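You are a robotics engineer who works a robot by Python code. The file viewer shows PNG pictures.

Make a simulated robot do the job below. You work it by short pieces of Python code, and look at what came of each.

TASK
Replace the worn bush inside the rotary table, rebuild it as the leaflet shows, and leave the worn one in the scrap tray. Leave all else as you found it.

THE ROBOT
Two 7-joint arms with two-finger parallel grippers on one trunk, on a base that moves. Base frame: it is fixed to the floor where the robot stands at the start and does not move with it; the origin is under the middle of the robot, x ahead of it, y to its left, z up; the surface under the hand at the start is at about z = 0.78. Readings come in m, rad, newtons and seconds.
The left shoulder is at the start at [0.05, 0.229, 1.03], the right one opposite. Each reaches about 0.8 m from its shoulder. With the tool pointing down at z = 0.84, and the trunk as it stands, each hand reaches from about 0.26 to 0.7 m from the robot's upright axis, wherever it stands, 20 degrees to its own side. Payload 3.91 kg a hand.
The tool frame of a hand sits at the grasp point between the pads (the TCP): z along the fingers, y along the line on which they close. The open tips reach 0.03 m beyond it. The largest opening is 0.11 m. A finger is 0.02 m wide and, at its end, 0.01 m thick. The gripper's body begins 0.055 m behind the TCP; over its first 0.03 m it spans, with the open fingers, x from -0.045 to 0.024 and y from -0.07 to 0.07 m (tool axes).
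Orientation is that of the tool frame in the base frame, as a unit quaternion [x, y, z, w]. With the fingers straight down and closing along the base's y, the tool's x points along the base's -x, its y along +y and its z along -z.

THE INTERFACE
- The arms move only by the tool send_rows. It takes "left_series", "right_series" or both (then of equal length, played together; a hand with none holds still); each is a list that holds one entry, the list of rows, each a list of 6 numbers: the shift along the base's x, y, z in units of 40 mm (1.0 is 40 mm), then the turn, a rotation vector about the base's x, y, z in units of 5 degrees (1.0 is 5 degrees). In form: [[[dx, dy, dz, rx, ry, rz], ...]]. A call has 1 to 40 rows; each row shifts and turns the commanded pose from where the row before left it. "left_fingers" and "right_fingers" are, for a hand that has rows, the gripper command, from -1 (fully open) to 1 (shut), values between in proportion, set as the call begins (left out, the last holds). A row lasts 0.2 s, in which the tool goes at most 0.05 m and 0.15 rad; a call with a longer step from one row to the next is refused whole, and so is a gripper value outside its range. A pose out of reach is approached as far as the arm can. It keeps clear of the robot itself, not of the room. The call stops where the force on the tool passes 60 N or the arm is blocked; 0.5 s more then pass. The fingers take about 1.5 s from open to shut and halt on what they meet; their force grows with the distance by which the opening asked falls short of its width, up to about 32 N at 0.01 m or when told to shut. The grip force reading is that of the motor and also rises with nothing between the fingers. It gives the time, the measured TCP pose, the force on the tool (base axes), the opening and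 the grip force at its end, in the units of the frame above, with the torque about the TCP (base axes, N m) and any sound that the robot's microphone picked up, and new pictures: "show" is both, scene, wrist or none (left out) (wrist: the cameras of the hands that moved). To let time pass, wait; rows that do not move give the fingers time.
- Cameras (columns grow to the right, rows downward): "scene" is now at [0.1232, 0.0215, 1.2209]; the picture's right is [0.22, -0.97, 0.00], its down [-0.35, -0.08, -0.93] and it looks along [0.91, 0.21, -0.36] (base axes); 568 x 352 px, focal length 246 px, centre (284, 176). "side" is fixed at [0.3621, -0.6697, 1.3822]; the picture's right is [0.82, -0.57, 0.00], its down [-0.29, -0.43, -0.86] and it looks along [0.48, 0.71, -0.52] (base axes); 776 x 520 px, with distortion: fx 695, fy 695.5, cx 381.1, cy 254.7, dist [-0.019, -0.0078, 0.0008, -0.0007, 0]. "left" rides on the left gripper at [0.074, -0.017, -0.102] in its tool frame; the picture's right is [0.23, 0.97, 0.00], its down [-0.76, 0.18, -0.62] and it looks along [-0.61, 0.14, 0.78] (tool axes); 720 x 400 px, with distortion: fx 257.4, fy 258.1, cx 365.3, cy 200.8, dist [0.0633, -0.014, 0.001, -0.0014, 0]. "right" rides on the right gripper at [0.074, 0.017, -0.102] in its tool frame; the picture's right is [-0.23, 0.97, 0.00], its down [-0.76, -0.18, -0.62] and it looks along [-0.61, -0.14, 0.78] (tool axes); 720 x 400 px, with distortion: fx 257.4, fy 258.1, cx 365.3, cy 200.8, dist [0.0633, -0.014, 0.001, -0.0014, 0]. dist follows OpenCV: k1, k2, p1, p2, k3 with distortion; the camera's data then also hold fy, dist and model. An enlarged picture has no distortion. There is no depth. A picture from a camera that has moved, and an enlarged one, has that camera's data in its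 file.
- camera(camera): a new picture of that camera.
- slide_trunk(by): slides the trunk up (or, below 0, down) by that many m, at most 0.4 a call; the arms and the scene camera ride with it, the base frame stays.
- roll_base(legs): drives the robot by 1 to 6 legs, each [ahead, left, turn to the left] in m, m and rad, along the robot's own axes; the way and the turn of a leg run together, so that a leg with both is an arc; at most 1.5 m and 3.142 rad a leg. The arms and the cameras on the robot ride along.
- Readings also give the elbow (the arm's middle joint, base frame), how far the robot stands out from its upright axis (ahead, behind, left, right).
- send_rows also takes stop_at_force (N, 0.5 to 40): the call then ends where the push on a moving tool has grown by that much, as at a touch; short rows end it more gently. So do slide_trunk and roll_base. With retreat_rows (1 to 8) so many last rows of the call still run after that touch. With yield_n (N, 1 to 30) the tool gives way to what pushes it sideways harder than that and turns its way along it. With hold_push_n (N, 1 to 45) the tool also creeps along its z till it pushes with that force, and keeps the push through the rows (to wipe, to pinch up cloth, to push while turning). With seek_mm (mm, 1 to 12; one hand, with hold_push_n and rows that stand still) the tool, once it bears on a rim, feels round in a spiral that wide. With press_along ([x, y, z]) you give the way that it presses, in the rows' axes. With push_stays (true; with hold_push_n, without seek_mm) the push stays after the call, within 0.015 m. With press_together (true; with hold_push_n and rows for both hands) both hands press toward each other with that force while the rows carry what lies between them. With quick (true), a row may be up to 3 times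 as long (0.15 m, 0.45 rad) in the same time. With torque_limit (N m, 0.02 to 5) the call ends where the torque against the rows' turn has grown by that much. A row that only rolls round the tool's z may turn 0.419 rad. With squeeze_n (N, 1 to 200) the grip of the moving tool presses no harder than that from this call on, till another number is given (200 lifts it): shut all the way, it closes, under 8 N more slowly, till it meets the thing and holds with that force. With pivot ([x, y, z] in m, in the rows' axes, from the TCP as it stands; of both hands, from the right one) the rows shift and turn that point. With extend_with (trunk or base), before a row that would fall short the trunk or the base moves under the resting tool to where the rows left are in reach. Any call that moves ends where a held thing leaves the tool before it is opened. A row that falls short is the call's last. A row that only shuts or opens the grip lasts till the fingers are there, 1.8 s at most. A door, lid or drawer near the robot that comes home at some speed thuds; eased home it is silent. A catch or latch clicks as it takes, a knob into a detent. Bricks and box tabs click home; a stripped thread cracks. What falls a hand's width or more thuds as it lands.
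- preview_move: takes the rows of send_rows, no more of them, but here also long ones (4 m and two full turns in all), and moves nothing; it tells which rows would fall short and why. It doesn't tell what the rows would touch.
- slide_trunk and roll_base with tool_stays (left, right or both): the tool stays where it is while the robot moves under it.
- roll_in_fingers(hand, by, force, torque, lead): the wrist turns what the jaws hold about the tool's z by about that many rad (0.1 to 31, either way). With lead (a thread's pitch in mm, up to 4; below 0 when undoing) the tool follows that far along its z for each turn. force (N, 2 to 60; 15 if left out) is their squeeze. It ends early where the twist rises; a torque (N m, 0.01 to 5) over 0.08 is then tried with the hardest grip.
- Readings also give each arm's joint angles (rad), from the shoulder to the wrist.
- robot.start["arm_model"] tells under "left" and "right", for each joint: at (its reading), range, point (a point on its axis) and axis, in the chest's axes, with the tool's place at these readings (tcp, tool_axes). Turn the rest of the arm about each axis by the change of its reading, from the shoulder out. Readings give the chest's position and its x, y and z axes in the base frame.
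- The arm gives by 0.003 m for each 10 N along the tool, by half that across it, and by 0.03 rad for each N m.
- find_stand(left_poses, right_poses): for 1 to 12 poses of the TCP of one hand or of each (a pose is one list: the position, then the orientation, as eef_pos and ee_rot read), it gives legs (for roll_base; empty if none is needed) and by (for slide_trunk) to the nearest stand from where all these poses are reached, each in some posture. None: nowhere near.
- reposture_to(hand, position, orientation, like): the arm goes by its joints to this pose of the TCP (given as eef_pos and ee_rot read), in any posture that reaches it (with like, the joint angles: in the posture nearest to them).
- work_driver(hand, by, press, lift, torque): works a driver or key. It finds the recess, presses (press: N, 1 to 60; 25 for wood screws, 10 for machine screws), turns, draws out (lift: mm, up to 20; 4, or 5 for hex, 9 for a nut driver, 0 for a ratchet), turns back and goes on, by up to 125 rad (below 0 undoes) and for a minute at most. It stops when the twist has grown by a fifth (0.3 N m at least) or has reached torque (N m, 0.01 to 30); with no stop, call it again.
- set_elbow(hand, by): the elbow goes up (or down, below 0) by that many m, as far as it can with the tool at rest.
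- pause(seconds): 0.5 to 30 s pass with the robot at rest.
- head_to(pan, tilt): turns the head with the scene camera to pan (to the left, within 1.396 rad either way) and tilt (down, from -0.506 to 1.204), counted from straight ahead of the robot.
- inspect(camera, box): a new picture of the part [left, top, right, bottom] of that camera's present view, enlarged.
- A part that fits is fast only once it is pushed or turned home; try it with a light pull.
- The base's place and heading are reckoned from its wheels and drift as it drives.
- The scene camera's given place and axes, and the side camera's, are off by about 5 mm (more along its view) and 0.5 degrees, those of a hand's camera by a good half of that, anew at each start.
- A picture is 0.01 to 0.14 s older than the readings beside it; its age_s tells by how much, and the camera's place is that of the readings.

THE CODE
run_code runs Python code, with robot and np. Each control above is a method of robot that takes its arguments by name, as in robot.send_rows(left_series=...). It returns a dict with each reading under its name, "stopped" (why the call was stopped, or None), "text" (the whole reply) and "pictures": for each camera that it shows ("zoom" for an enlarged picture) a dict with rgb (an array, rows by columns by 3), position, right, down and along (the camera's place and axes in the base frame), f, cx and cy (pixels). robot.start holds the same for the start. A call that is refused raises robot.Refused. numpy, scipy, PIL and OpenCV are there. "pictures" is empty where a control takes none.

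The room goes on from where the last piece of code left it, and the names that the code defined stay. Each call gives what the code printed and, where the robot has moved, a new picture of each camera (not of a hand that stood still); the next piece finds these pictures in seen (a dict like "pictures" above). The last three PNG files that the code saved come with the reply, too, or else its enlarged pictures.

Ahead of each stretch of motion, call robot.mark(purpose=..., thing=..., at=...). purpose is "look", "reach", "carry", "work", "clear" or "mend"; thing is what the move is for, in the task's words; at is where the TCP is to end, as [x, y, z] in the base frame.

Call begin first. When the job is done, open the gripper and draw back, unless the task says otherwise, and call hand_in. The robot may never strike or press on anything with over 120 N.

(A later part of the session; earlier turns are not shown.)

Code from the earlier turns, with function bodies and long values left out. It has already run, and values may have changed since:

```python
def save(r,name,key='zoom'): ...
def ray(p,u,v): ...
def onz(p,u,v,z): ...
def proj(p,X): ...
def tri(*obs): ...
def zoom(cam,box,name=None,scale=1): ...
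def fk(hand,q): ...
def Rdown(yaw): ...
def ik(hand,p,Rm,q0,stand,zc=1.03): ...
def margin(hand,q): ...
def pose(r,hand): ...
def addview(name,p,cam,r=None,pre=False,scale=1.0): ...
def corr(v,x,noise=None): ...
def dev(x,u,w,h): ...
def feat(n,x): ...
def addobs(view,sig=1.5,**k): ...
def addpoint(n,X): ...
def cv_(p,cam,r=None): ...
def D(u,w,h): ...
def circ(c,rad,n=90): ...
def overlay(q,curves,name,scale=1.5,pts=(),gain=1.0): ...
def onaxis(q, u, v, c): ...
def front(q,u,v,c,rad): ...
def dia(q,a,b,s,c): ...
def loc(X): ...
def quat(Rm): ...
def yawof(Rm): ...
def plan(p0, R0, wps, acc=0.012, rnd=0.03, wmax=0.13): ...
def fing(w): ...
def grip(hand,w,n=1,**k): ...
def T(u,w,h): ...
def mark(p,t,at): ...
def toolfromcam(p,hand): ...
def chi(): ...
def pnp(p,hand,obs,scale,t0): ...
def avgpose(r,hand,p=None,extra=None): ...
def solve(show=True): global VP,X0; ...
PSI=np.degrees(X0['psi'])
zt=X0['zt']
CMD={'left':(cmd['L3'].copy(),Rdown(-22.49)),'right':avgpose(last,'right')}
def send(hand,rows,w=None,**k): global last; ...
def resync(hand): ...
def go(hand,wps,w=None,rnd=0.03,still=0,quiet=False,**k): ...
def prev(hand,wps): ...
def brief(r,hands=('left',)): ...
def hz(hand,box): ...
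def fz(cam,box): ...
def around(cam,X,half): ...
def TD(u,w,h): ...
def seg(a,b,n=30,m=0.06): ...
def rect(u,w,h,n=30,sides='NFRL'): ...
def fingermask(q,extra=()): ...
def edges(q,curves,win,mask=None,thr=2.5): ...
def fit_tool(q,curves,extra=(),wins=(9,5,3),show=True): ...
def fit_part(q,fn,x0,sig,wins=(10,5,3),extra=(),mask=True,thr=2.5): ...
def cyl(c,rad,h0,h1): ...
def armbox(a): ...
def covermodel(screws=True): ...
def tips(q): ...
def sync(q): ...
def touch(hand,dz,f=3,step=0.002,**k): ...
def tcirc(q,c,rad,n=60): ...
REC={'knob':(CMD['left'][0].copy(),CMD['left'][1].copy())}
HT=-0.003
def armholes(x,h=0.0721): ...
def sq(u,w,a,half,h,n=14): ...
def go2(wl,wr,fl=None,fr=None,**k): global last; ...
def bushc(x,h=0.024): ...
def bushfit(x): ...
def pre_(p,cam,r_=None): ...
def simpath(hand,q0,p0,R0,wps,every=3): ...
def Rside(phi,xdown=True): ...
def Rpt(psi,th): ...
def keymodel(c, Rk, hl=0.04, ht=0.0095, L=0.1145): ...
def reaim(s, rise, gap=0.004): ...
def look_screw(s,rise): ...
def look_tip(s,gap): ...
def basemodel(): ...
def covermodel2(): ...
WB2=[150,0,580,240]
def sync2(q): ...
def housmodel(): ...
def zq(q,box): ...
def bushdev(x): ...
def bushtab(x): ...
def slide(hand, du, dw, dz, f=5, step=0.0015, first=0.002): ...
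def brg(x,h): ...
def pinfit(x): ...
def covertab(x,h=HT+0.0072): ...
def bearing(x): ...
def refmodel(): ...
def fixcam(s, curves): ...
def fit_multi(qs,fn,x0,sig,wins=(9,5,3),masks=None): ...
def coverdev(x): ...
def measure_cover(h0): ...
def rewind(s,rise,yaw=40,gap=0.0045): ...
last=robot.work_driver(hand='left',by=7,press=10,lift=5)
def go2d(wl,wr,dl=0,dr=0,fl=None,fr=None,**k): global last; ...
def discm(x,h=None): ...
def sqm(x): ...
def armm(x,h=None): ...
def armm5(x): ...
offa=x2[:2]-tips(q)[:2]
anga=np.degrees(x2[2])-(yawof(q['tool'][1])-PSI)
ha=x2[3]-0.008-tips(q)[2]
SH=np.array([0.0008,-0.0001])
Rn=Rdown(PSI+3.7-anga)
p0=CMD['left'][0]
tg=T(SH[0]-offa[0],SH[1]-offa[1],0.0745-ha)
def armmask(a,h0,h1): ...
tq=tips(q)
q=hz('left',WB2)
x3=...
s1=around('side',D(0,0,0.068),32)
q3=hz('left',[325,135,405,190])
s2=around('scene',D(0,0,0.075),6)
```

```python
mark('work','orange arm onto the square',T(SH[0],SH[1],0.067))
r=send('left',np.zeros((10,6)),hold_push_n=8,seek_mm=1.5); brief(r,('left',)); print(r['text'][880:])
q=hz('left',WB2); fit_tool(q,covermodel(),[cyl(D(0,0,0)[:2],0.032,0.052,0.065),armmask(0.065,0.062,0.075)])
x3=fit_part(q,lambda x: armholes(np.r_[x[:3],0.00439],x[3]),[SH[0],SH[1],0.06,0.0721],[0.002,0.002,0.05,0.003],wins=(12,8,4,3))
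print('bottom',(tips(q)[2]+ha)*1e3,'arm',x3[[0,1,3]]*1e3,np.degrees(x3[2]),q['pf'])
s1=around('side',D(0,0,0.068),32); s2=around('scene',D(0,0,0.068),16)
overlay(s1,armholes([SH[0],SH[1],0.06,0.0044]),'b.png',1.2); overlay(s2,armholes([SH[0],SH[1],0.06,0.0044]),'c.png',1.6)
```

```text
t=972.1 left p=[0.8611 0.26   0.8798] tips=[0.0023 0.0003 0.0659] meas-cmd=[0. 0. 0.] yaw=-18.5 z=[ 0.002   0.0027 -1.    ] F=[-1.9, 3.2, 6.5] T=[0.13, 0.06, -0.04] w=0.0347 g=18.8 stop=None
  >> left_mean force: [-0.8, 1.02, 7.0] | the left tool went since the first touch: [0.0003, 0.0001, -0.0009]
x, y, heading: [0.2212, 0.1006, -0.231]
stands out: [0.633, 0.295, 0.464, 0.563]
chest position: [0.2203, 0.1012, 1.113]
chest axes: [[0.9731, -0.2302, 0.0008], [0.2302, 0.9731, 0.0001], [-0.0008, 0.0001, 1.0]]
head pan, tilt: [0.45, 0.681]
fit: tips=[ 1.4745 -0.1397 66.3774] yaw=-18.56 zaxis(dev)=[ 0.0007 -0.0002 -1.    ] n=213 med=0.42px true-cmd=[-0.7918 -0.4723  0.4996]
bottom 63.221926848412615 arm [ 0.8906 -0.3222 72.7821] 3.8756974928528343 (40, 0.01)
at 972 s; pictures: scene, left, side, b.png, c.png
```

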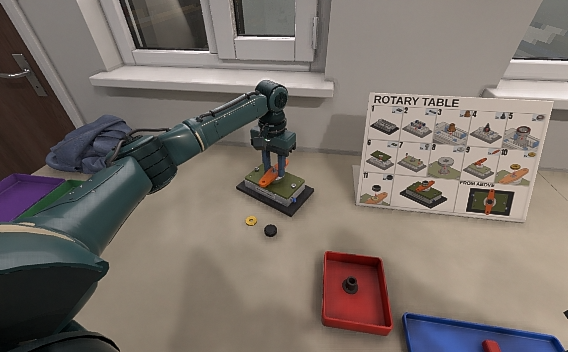

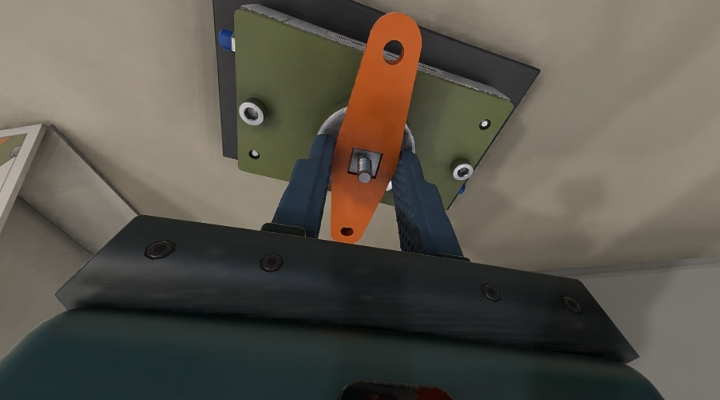

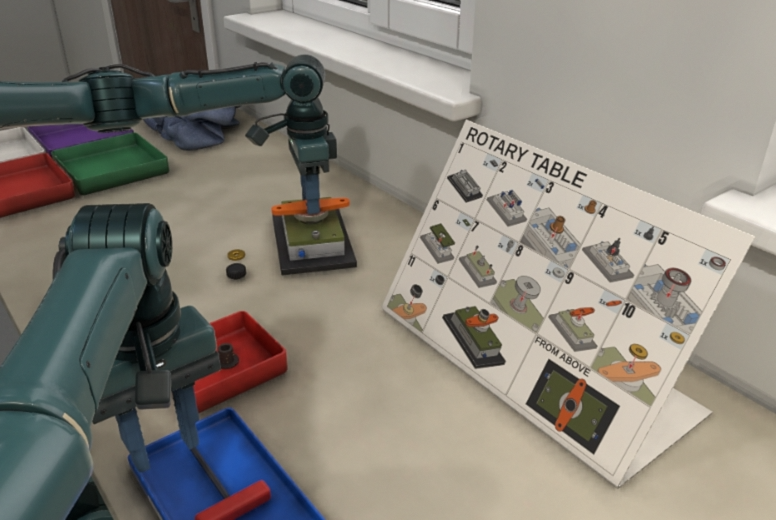

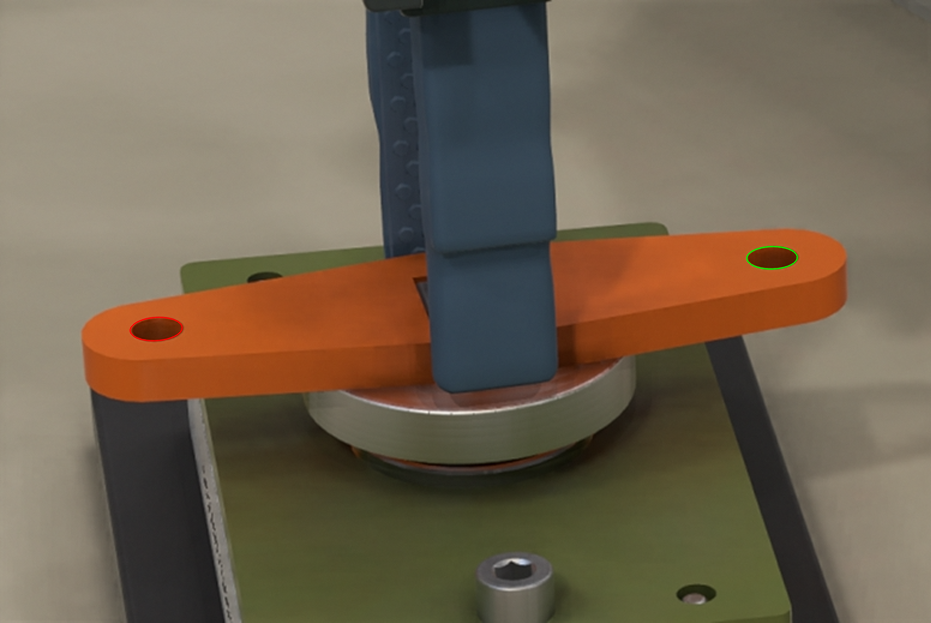

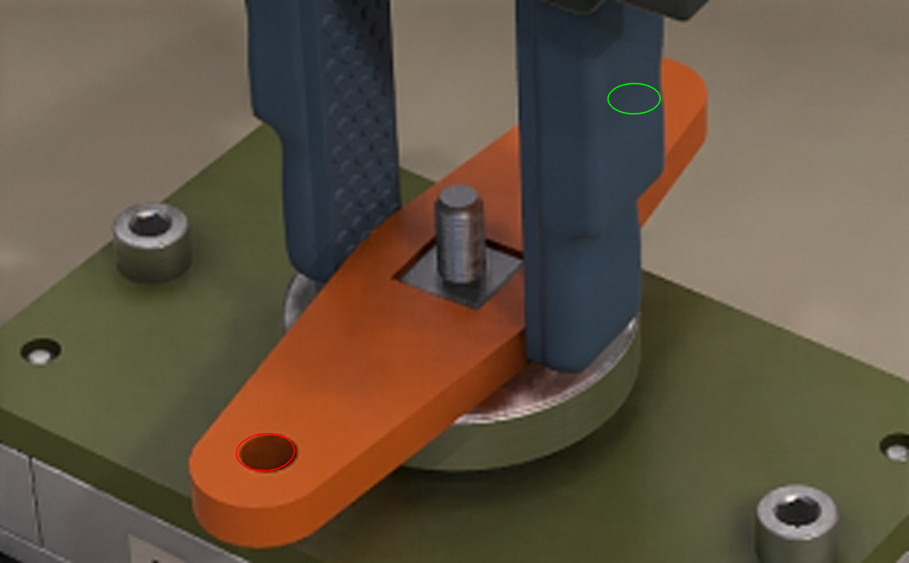

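```python
pw_,Rw_=REC['washer']
mark('clear','orange arm',CMD['left'][0]+[0,0,0.04])
send('left',[[0,0,0.0022/0.04,0,0,0]],w=0.05); brief(last,('left',)); resync('left')
p0=CMD['left'][0]
mark('reach','brass washer',pw_)
go('left',[(p0+[0,0,0.04],None,0.025),(np.r_[pw_[:2],p0[2]+0.03],Rdown(PSI),0.035),(pw_+[0,0,0.04],None,0.025)],rnd=0.025)
q=hz('left',[275,65,455,165])
def washm(x,h=None):
    h=HT+0.004 if h is None else h
    return [circ(D(x[0],x[1],h),x[2],70),circ(D(x[0],x[1],h),x[3],40)]
xw=fit_part(q,washm,[-0.130,-0.019,0.015,0.0045],[0.003,0.003,0.001,0.001],wins=(20,10,4,3))
print(tips(q)*1e3,xw*1e3,q['pf'])
overlay(q,washm(xw),'a.png',1.4)
```

```text
t=972.7 left p=[0.8609 0.2586 0.878 ] tips=[ 0.0027 -0.0011  0.0641] meas-cmd=[ 0.4 -1.4 -4. ] yaw=-19.1 z=[ 0.0018 -0.0001 -1.    ] F=[0.5, -1.3, -1.2] T=[0.02, 0.03, 0.01] w=0.0498 g=0.2 stop=None
t=974.9 left p=[0.733  0.2921 0.8491] tips=[-0.1284 -0.0193  0.0352] meas-cmd=[ 1.3 -0.2 -2.2] yaw=-22.5 z=[-0.0054 -0.0035 -1.    ] F=[-0.3, -0.1, -0.4] T=[0.03, 0.0, 0.03] w=0.0498 g=0.1 stop=None
[-128.8397  -19.2764   35.9488] [-129.5659  -19.8513   14.6723    5.3158] (98, 0.05)
at 975 s; pictures: scene, left, side, a.png
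```

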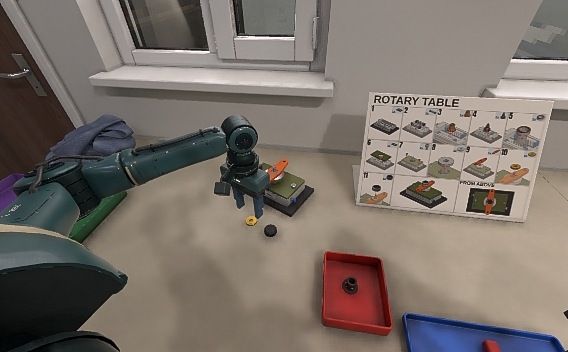

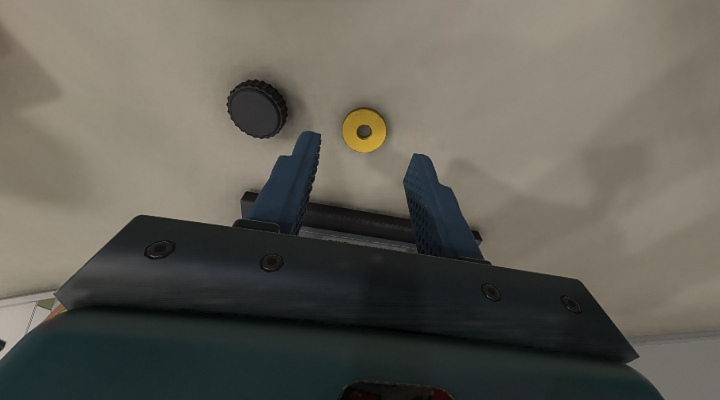

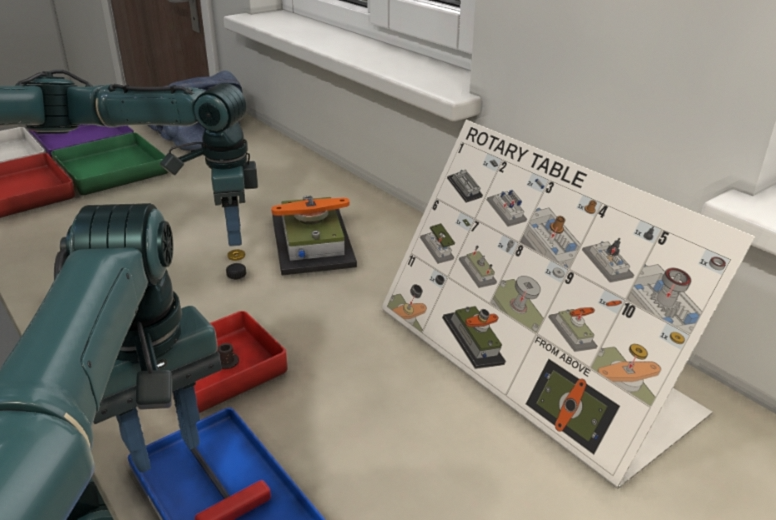

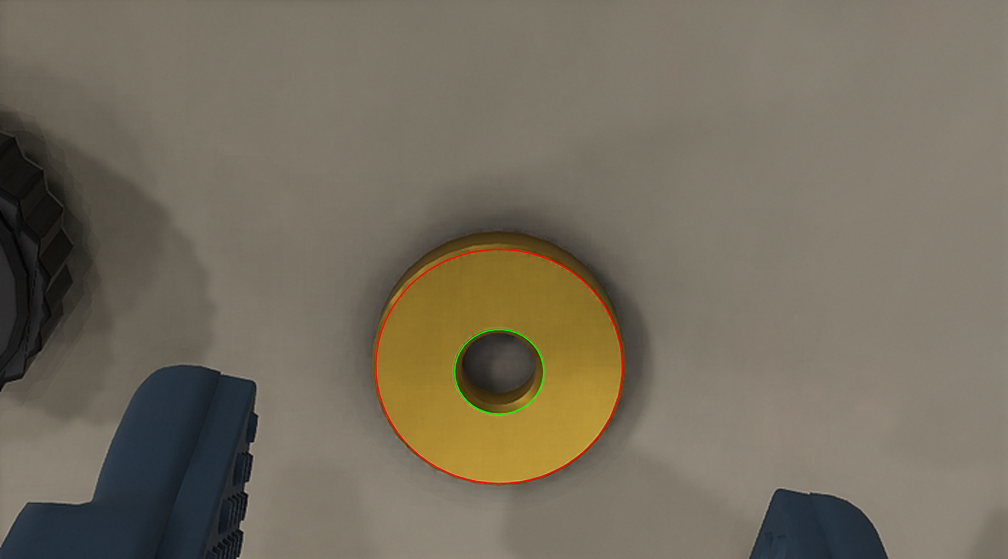

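```python
sync(q); tg=T(xw[0],xw[1],-0.0023)
go('left',[(tg+[0,0,0.010],None,0.015),(tg,None,0.005)],w=0.042)
q=hz('left',[275,105,455,205])
def washm3(x): return washm([x[0],x[1],0.01467,0.00532],x[2])
x2=fit_part(q,washm3,[xw[0],xw[1],HT+0.004],[0.003,0.003,0.0005],wins=(20,10,4,3)); o=x2[:2]-tips(q)[:2]
print(tips(q)*1e3,o*1e3,x2[2]*1e3,q['pf']); overlay(q,washm3(x2),'a.png',1.4)
s1=around('side',D(xw[0],xw[1],0.002),14); overlay(s1,washm3(x2),'b.png',1.2)
```

```text
t=976.4 left p=[0.731  0.2928 0.8116] tips=[-0.1306 -0.0195 -0.0023] meas-cmd=[-0.9  0.5 -0. ] yaw=-22.5 z=[-0.0051 -0.0019 -1.    ] F=[0.3, 0.8, 0.3] T=[-0.02, -0.01, -0.03] w=0.0423 g=0.1 stop=None
[-130.2907  -19.6384   -2.3154] [ 0.5023 -0.2544] -0.16480220392475378 (109, 0.09)
at 976 s; pictures: scene, left, side, a.png, b.png
```

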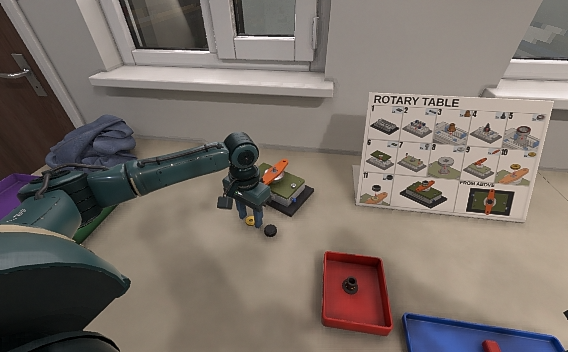

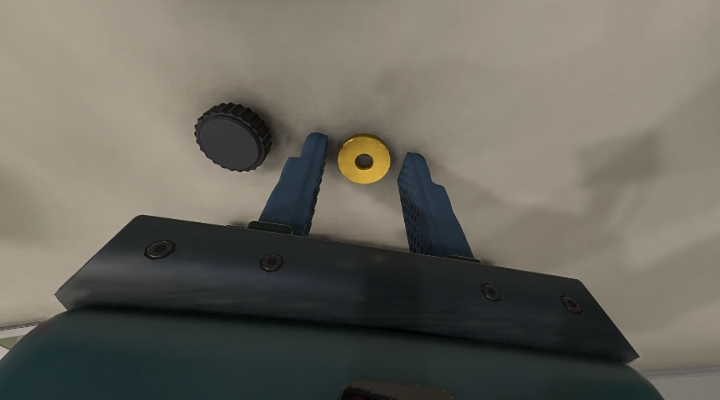

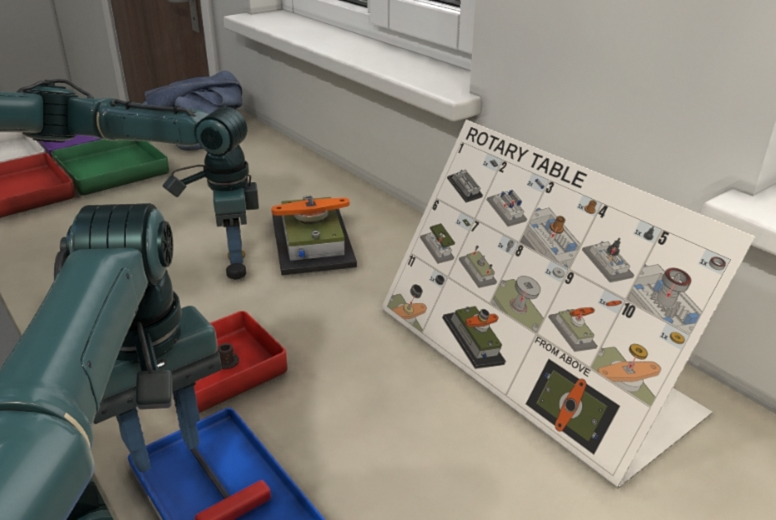

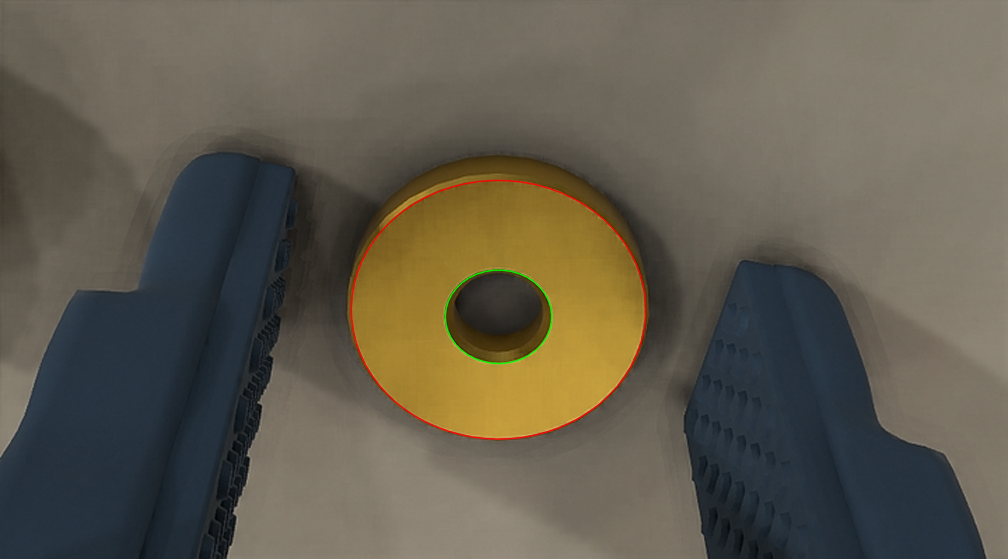

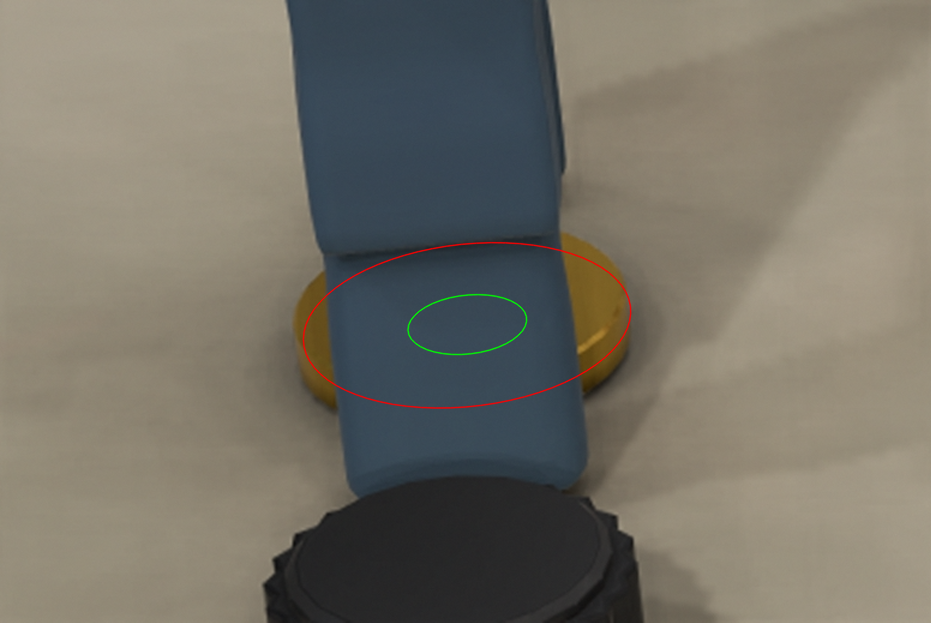

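```python
touch('left',0.001,f=2.5,step=0.0005)
grip('left',0.0,2,squeeze_n=15)
q=hz('left',[275,105,455,205])
x2=fit_part(q,washm3,x2,[0.003,0.003,0.002],wins=(12,6,4,3)); offw=x2[:2]-tips(q)[:2]; hw=x2[2]-0.004-tips(q)[2]
print(tips(q)*1e3,offw*1e3,hw*1e3,q['pf']); overlay(q,washm3(x2),'a.png',1.4)
```

```text
t=976.9 left p=[0.7314 0.2931 0.8108] tips=[-0.1303 -0.0191 -0.0031] meas-cmd=[-0.7  0.9  0.2] yaw=-22.4 z=[-0.0048 -0.003  -1.    ] F=[-0.7, 0.1, -0.4] T=[0.02, 0.0, 0.01] w=0.0423 g=0.0 stop=None
t=978.3 left p=[0.7313 0.293  0.8107] tips=[-0.1304 -0.0192 -0.0032] meas-cmd=[-0.7  0.8  0.1] yaw=-22.4 z=[-0.0048 -0.0028 -1.    ] F=[0.3, -0.5, 0.0] T=[0.0, 0.02, 0.01] w=0.0288 g=15.6 stop=None
  >> left_mean force: [0.04, -0.17, 0.08]
[-130.1434  -19.4594   -3.2581] [0.6855 0.0279] -0.5743422432863011 (81, 0.02)
at 978 s; pictures: scene, left, side, a.png
```

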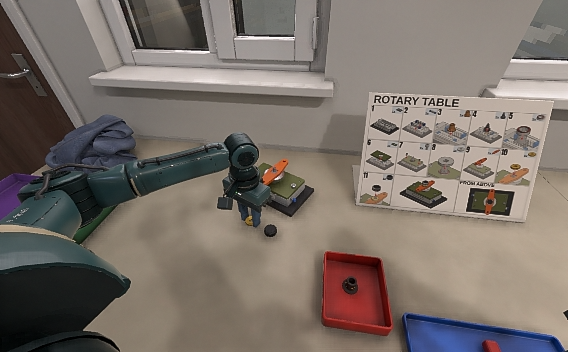

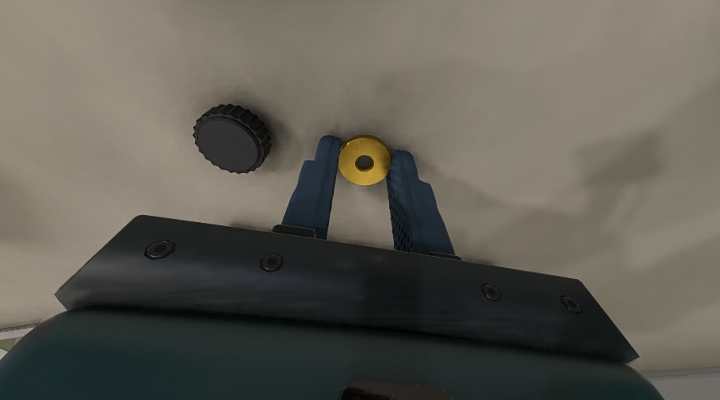

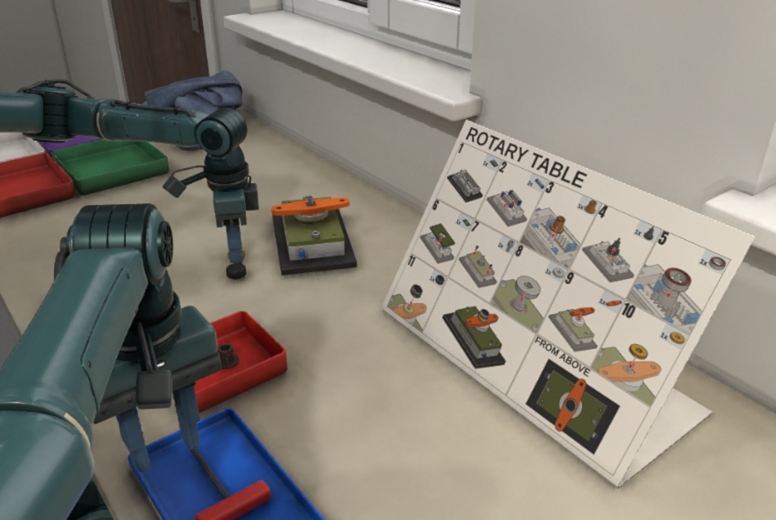

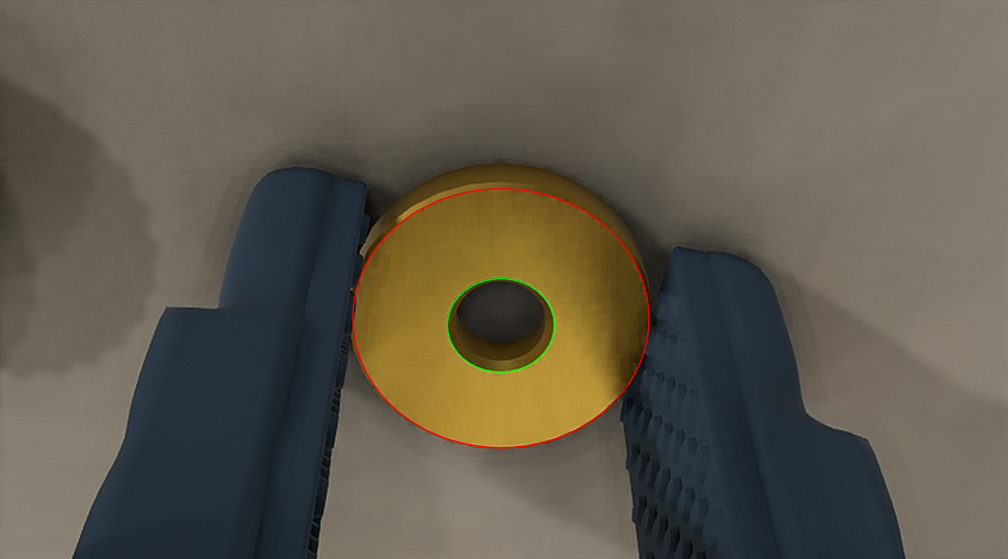

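```python
sync(q); p0=CMD['left'][0]; tg=T(SH[0]-offw[0],SH[1]-offw[1],0.0895-hw)
mark('carry','brass washer onto the stud',T(SH[0],SH[1],0.0727))
go('left',[(p0+[0,0,0.112],None,0.03),(tg+[0,0,0.018],None,0.035),(tg,None,0.008)],rnd=0.02)
q=hz('left',WB2); fit_tool(q,covermodel(),[cyl(D(0,0,0)[:2],0.032,0.052,0.065),armmask(0.065,0.062,0.075)])
tq=tips(q); print('washer - shaft',(tq[:2]+offw-SH)*1e3,'bottom',(tq[2]+hw)*1e3)
wc=[tq[0]+offw[0],tq[1]+offw[1],tq[2]+hw+0.004]
overlay(q,covermodel()+washm3(wc)+[circ(D(SH[0],SH[1],0.0862),0.003)],'a.png',1.4)
s2=around('scene',D(0,0,0.085),10)
overlay(s2,washm3(wc)+[circ(D(SH[0],SH[1],0.0862),0.003)],'c.png',1.6)
```

```text
t=981.2 left p=[0.8585 0.2603 0.9051] tips=[-0.0003 -0.0006  0.0912] meas-cmd=[-0.3 -0.3  1.1] yaw=-22.5 z=[-0.0055 -0.0021 -1.    ] F=[-0.1, 0.3, 0.0] T=[0.0, 0.0, 0.02] w=0.0287 g=15.3 stop=None
fit: tips=[-0.8254 -0.4252 90.9697] yaw=-22.48 zaxis(dev)=[-0.0052 -0.0062 -1.    ] n=222 med=0.28px true-cmd=[-0.9399 -0.2972  0.8953]
washer - shaft [-0.9399 -0.2972] bottom 90.39532006752064
at 981 s; pictures: scene, left, side, a.png, c.png
```

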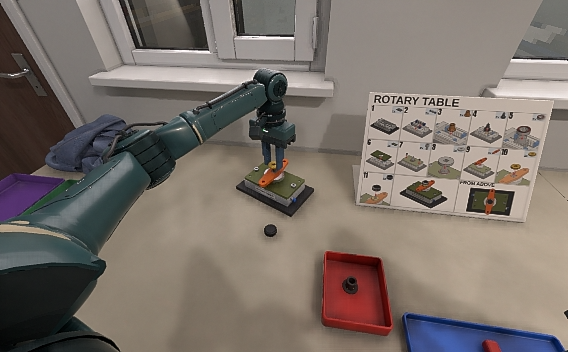

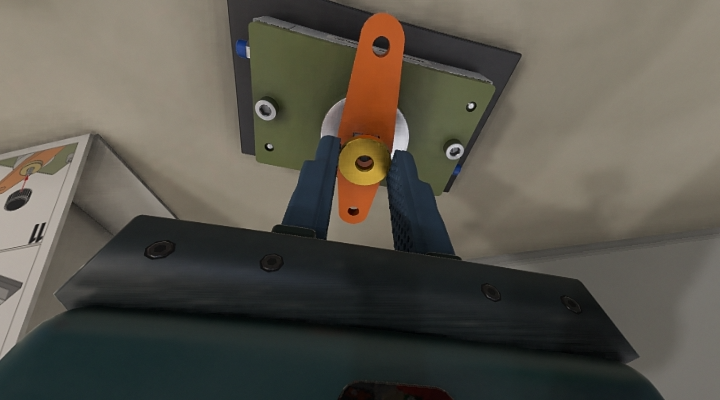

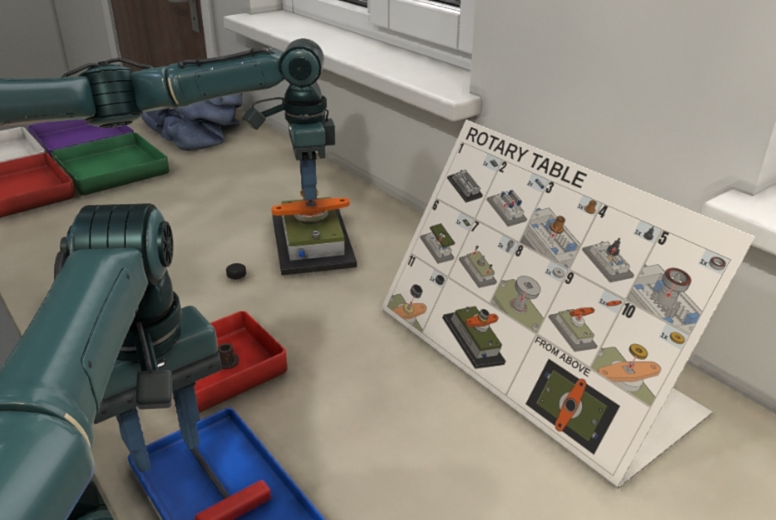

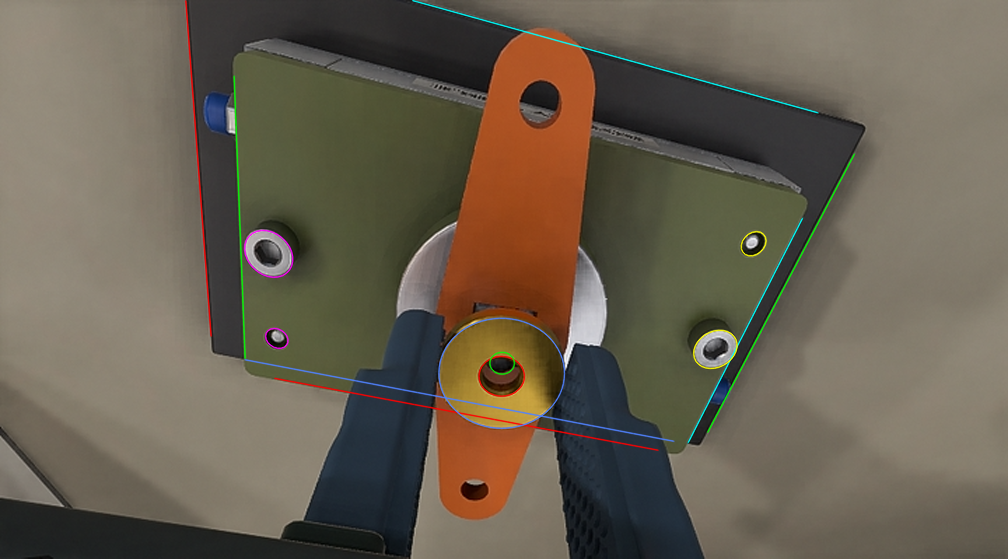

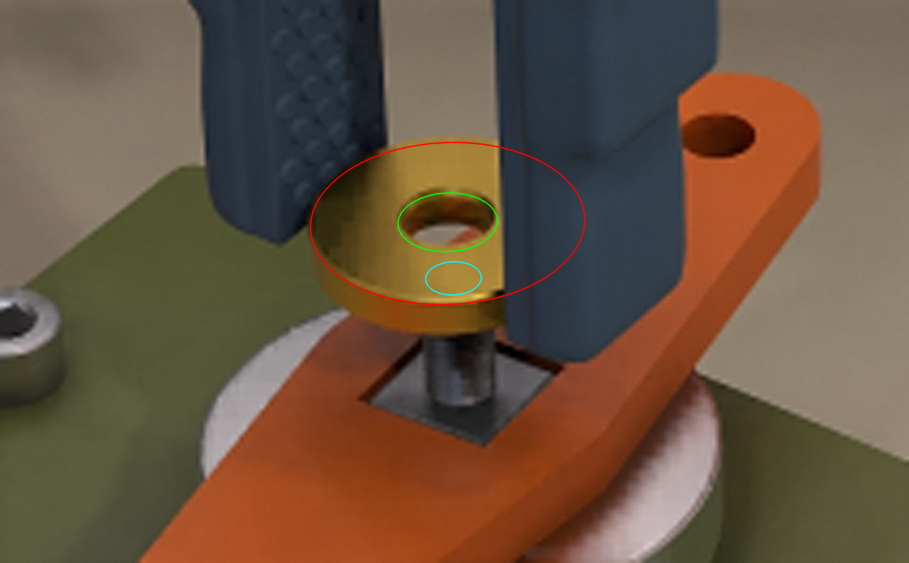

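```python
slide('left',0.0008,0.0003,0.0205,f=3,step=0.002,first=0.001)
q=hz('left',WB2); fit_tool(q,covermodel(),[cyl(D(0,0,0)[:2],0.032,0.052,0.065),armmask(0.065,0.062,0.075)])
tq=tips(q); print('washer - shaft',(tq[:2]+offw-SH)*1e3,'bottom',(tq[2]+hw)*1e3)
s2=around('scene',D(0,0,0.078),10)
overlay(s2,washm3([SH[0],SH[1],0.0761])+[circ(D(SH[0],SH[1],0.0862),0.003)],'c.png',1.6)
```

```text
t=983.7 left p=[0.8606 0.2603 0.8863] tips=[0.0016 0.0001 0.0724] meas-cmd=[0.8 0.1 2.8] yaw=-22.4 z=[-0.0035 -0.0027 -1.    ] F=[-0.2, 0.1, 2.0] T=[-0.02, 0.01, 0.03] w=0.0287 g=15.0 stop=None
fit: tips=[ 0.3542 -0.4106 72.2789] yaw=-22.49 zaxis(dev)=[-0.0035 -0.0065 -1.    ] n=218 med=0.29px true-cmd=[-0.5604 -0.5827  2.7046]
washer - shaft [ 0.2396 -0.2827] bottom 71.70455608673036
at 984 s; pictures: scene, left, side, c.png
```

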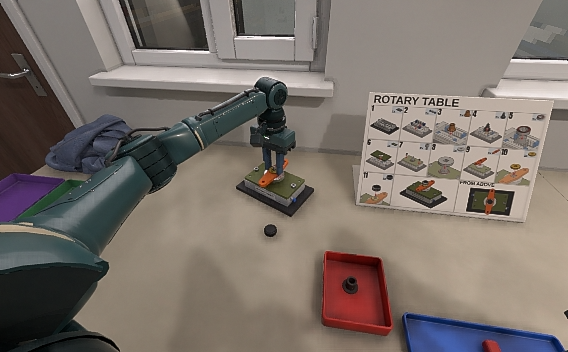

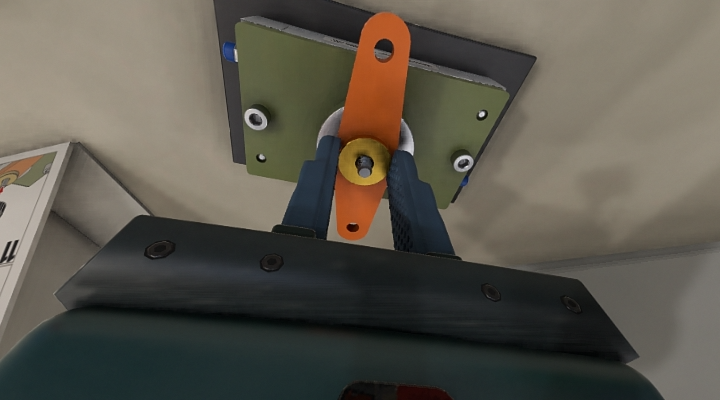

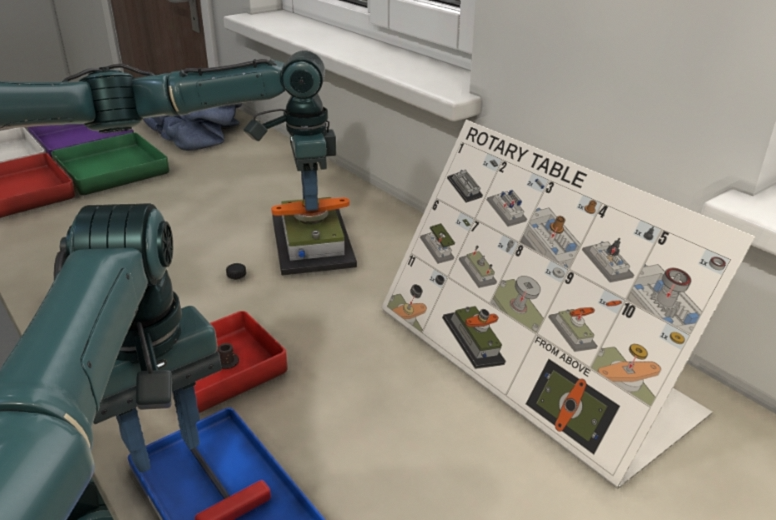

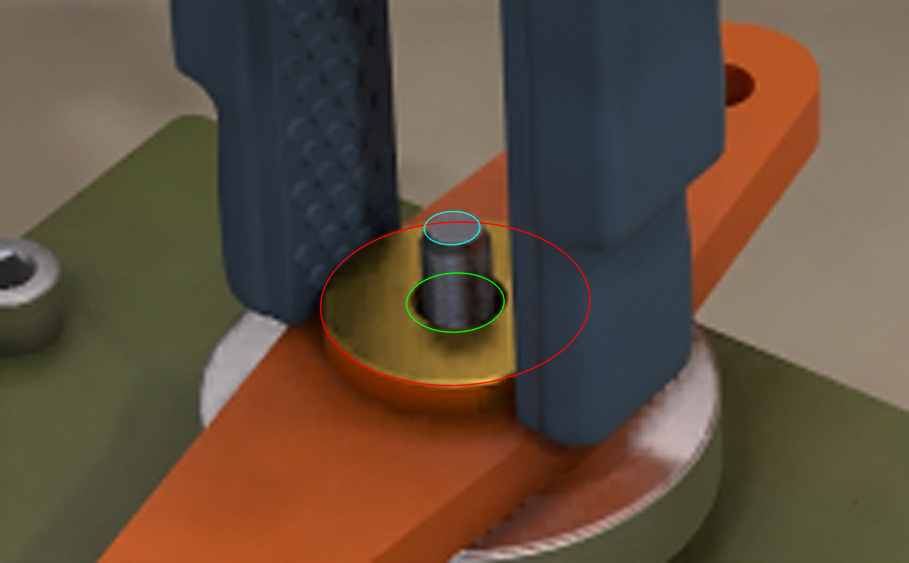

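```python
pn,Rn_=REC['knob']
mark('clear','brass washer',CMD['left'][0]+[0,0,0.035])
send('left',[[0,0,0.002/0.04,0,0,0]],w=0.046); brief(last,('left',))
p0=CMD['left'][0]
mark('reach','knurled knob',pn)
go('left',[(p0+[0,0,0.036],None,0.025),(np.r_[pn[:2],p0[2]+0.025],Rdown(PSI),0.035),(pn+[0,0,0.04],None,0.025)],rnd=0.025)
q=hz('left',[275,75,455,175])
print(tips(q)*1e3)
def knobm(x): return [circ(D(x[0],x[1],x[2]),x[3],70)]
overlay(q,knobm([-0.131,-0.085,HT+0.0178,0.0135])+knobm([-0.131,-0.085,HT+0.016,0.016])+knobm([-0.131,-0.085,HT,0.016]),'a.png',1.4,gain=2)
s1=around('side',D(-0.131,-0.085,0.006),14); overlay(s1,knobm([-0.131,-0.085,HT+0.0178,0.0135])+knobm([-0.131,-0.085,HT,0.016]),'b.png',1.2,gain=1.6)
s2=around('scene',D(0,0,0.078),10)
overlay(s2,washm3([SH[0],SH[1],0.0761])+[circ(D(SH[0],SH[1],0.0862),0.003)],'c.png',1.6)
```

```text
t=984.5 left p=[0.86   0.2608 0.8866] tips=[0.0008 0.0004 0.0727] meas-cmd=[0.  0.4 1.1] yaw=-22.5 z=[-0.0047 -0.002  -1.    ] F=[-0.3, -0.6, -0.7] T=[0.0, -0.01, 0.02] w=0.0457 g=0.1 stop=None
t=987.0 left p=[0.7046 0.2321 0.8568] tips=[-0.1317 -0.0856  0.0429] meas-cmd=[-0.7 -0.5  1.8] yaw=-22.4 z=[-0.0051 -0.0025 -1.    ] F=[0.0, -0.8, -0.1] T=[-0.02, -0.02, 0.02] w=0.0457 g=0.1 stop=None
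[-131.4789  -85.4572   42.2925]
at 987 s; pictures: scene, left, side, a.png, b.png, c.png
```

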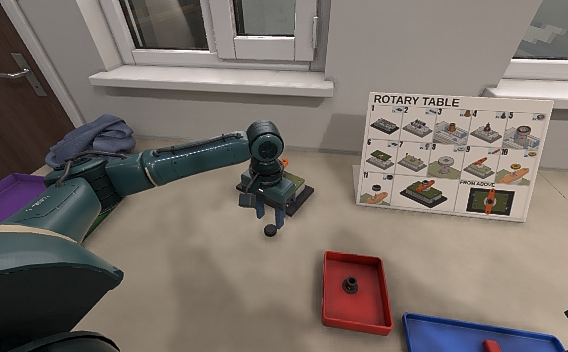

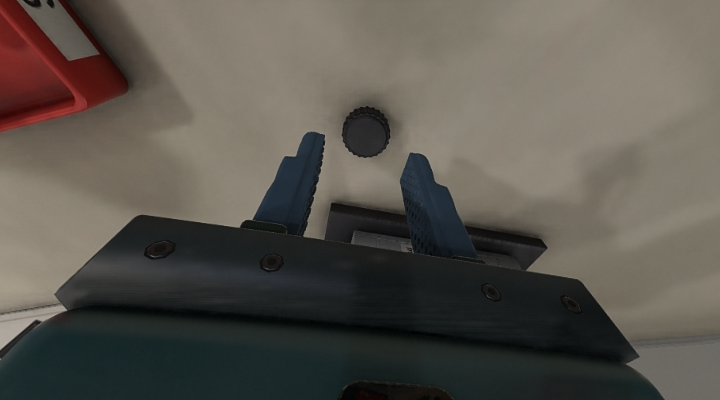

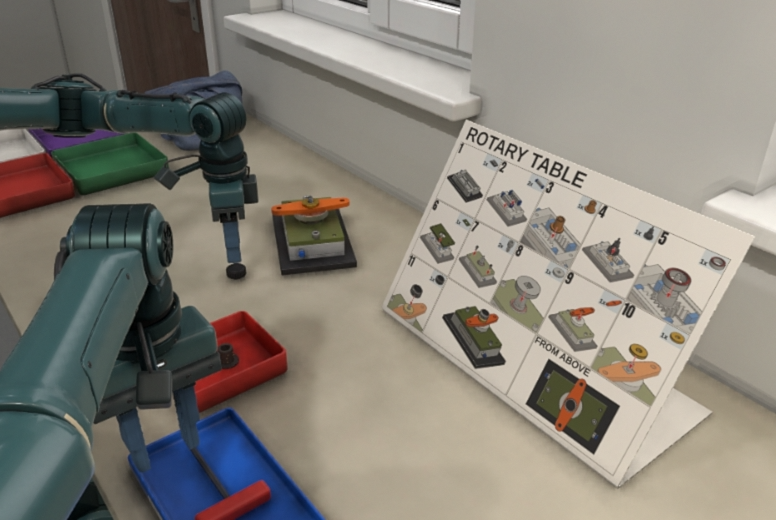

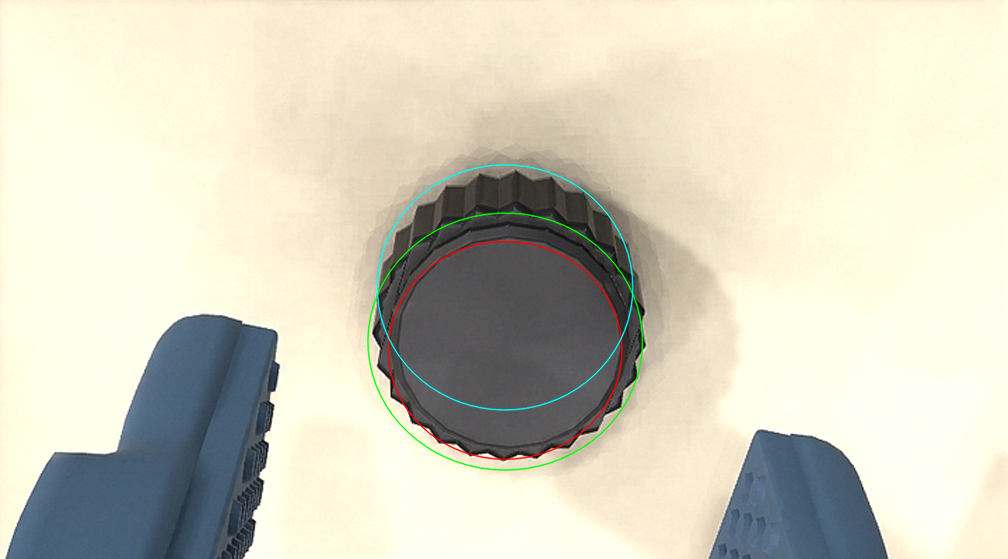

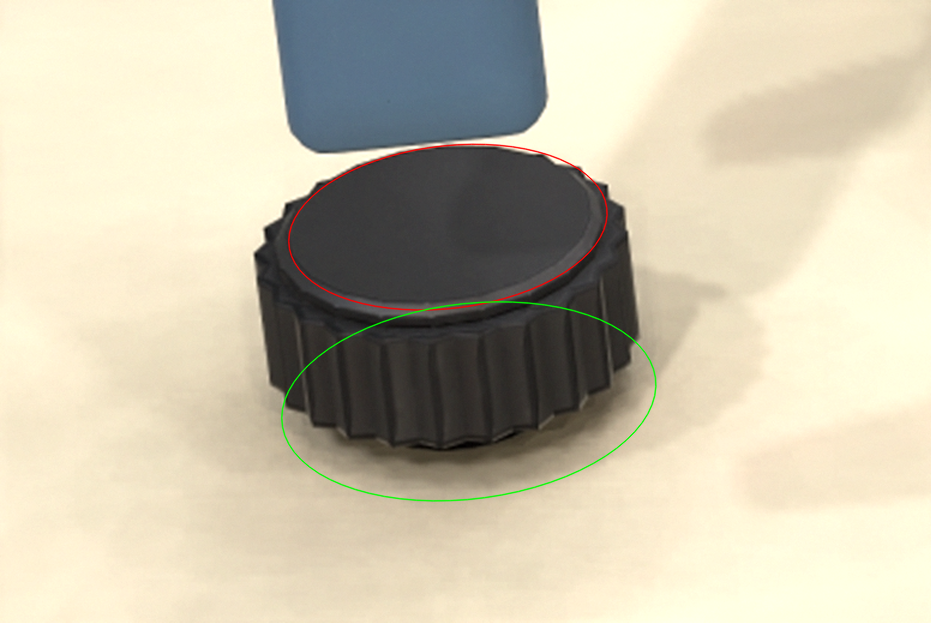

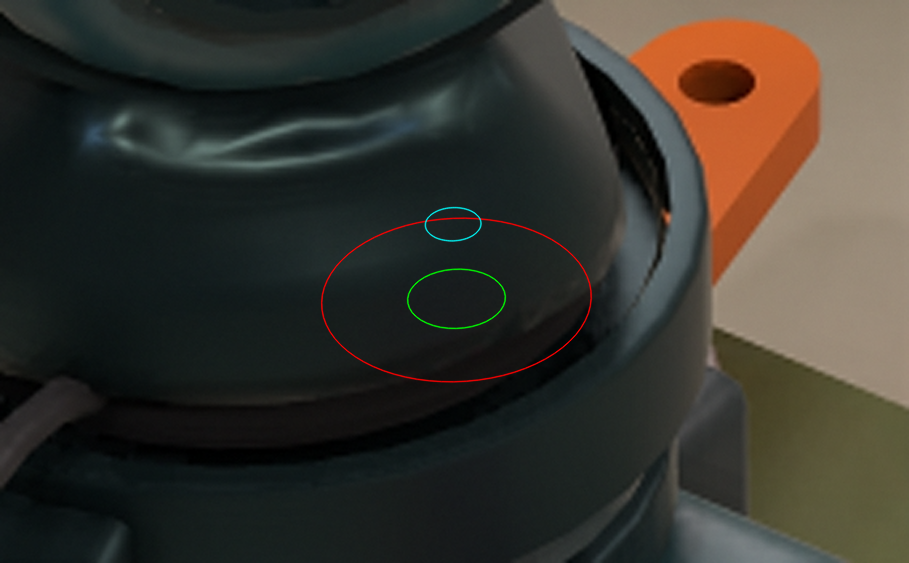

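```python
def knobt(x): return [circ(D(x[0],x[1],x[2]),x[3],70)]
k0=loc(onz(q,510/1.4,343/1.4,zt+HT+0.0178)) if True else None
print(k0*1e3)
sync(q); tg=T(k0[0],k0[1],0.001)
go('left',[(tg+[0,0,0.015],None,0.015),(tg,None,0.006)])
grip('left',0.0,2,squeeze_n=15)
q=hz('left',[275,115,455,215]); tq=tips(q); print(tq*1e3)
overlay(q,knobt([tq[0],tq[1],HT+0.0178,0.0128])+knobt([tq[0],tq[1],HT+0.0155,0.016]),'a.png',1.4,gain=2)
s1=around('side',D(tq[0],tq[1],0.006),14); overlay(s1,knobt([tq[0],tq[1],HT+0.0178,0.0128]),'b.png',1.2,gain=1.6)
```

```text
[-132.6155  -84.7472   14.8   ]
t=988.4 left p=[0.7049 0.2327 0.8148] tips=[-0.1317 -0.085   0.0009] meas-cmd=[ 1.1 -0.1 -0.1] yaw=-22.5 z=[-0.0047 -0.0032 -1.    ] F=[0.4, 1.0, 0.9] T=[0.01, 0.0, -0.03] w=0.0457 g=0.1 stop=None
t=990.0 left p=[0.705  0.2341 0.8142] tips=[-0.1321 -0.0836  0.0003] meas-cmd=[ 0.6  1.2 -0.7] yaw=-22.5 z=[-0.0052 -0.0021 -1.    ] F=[0.0, -0.3, 0.0] T=[0.02, 0.01, 0.01] w=0.0308 g=15.5 stop=None
  >> left_mean force: [-0.04, -0.15, 0.12]
[-132.3373  -84.0428    0.5507]
at 990 s; pictures: scene, left, side, a.png, b.png
```

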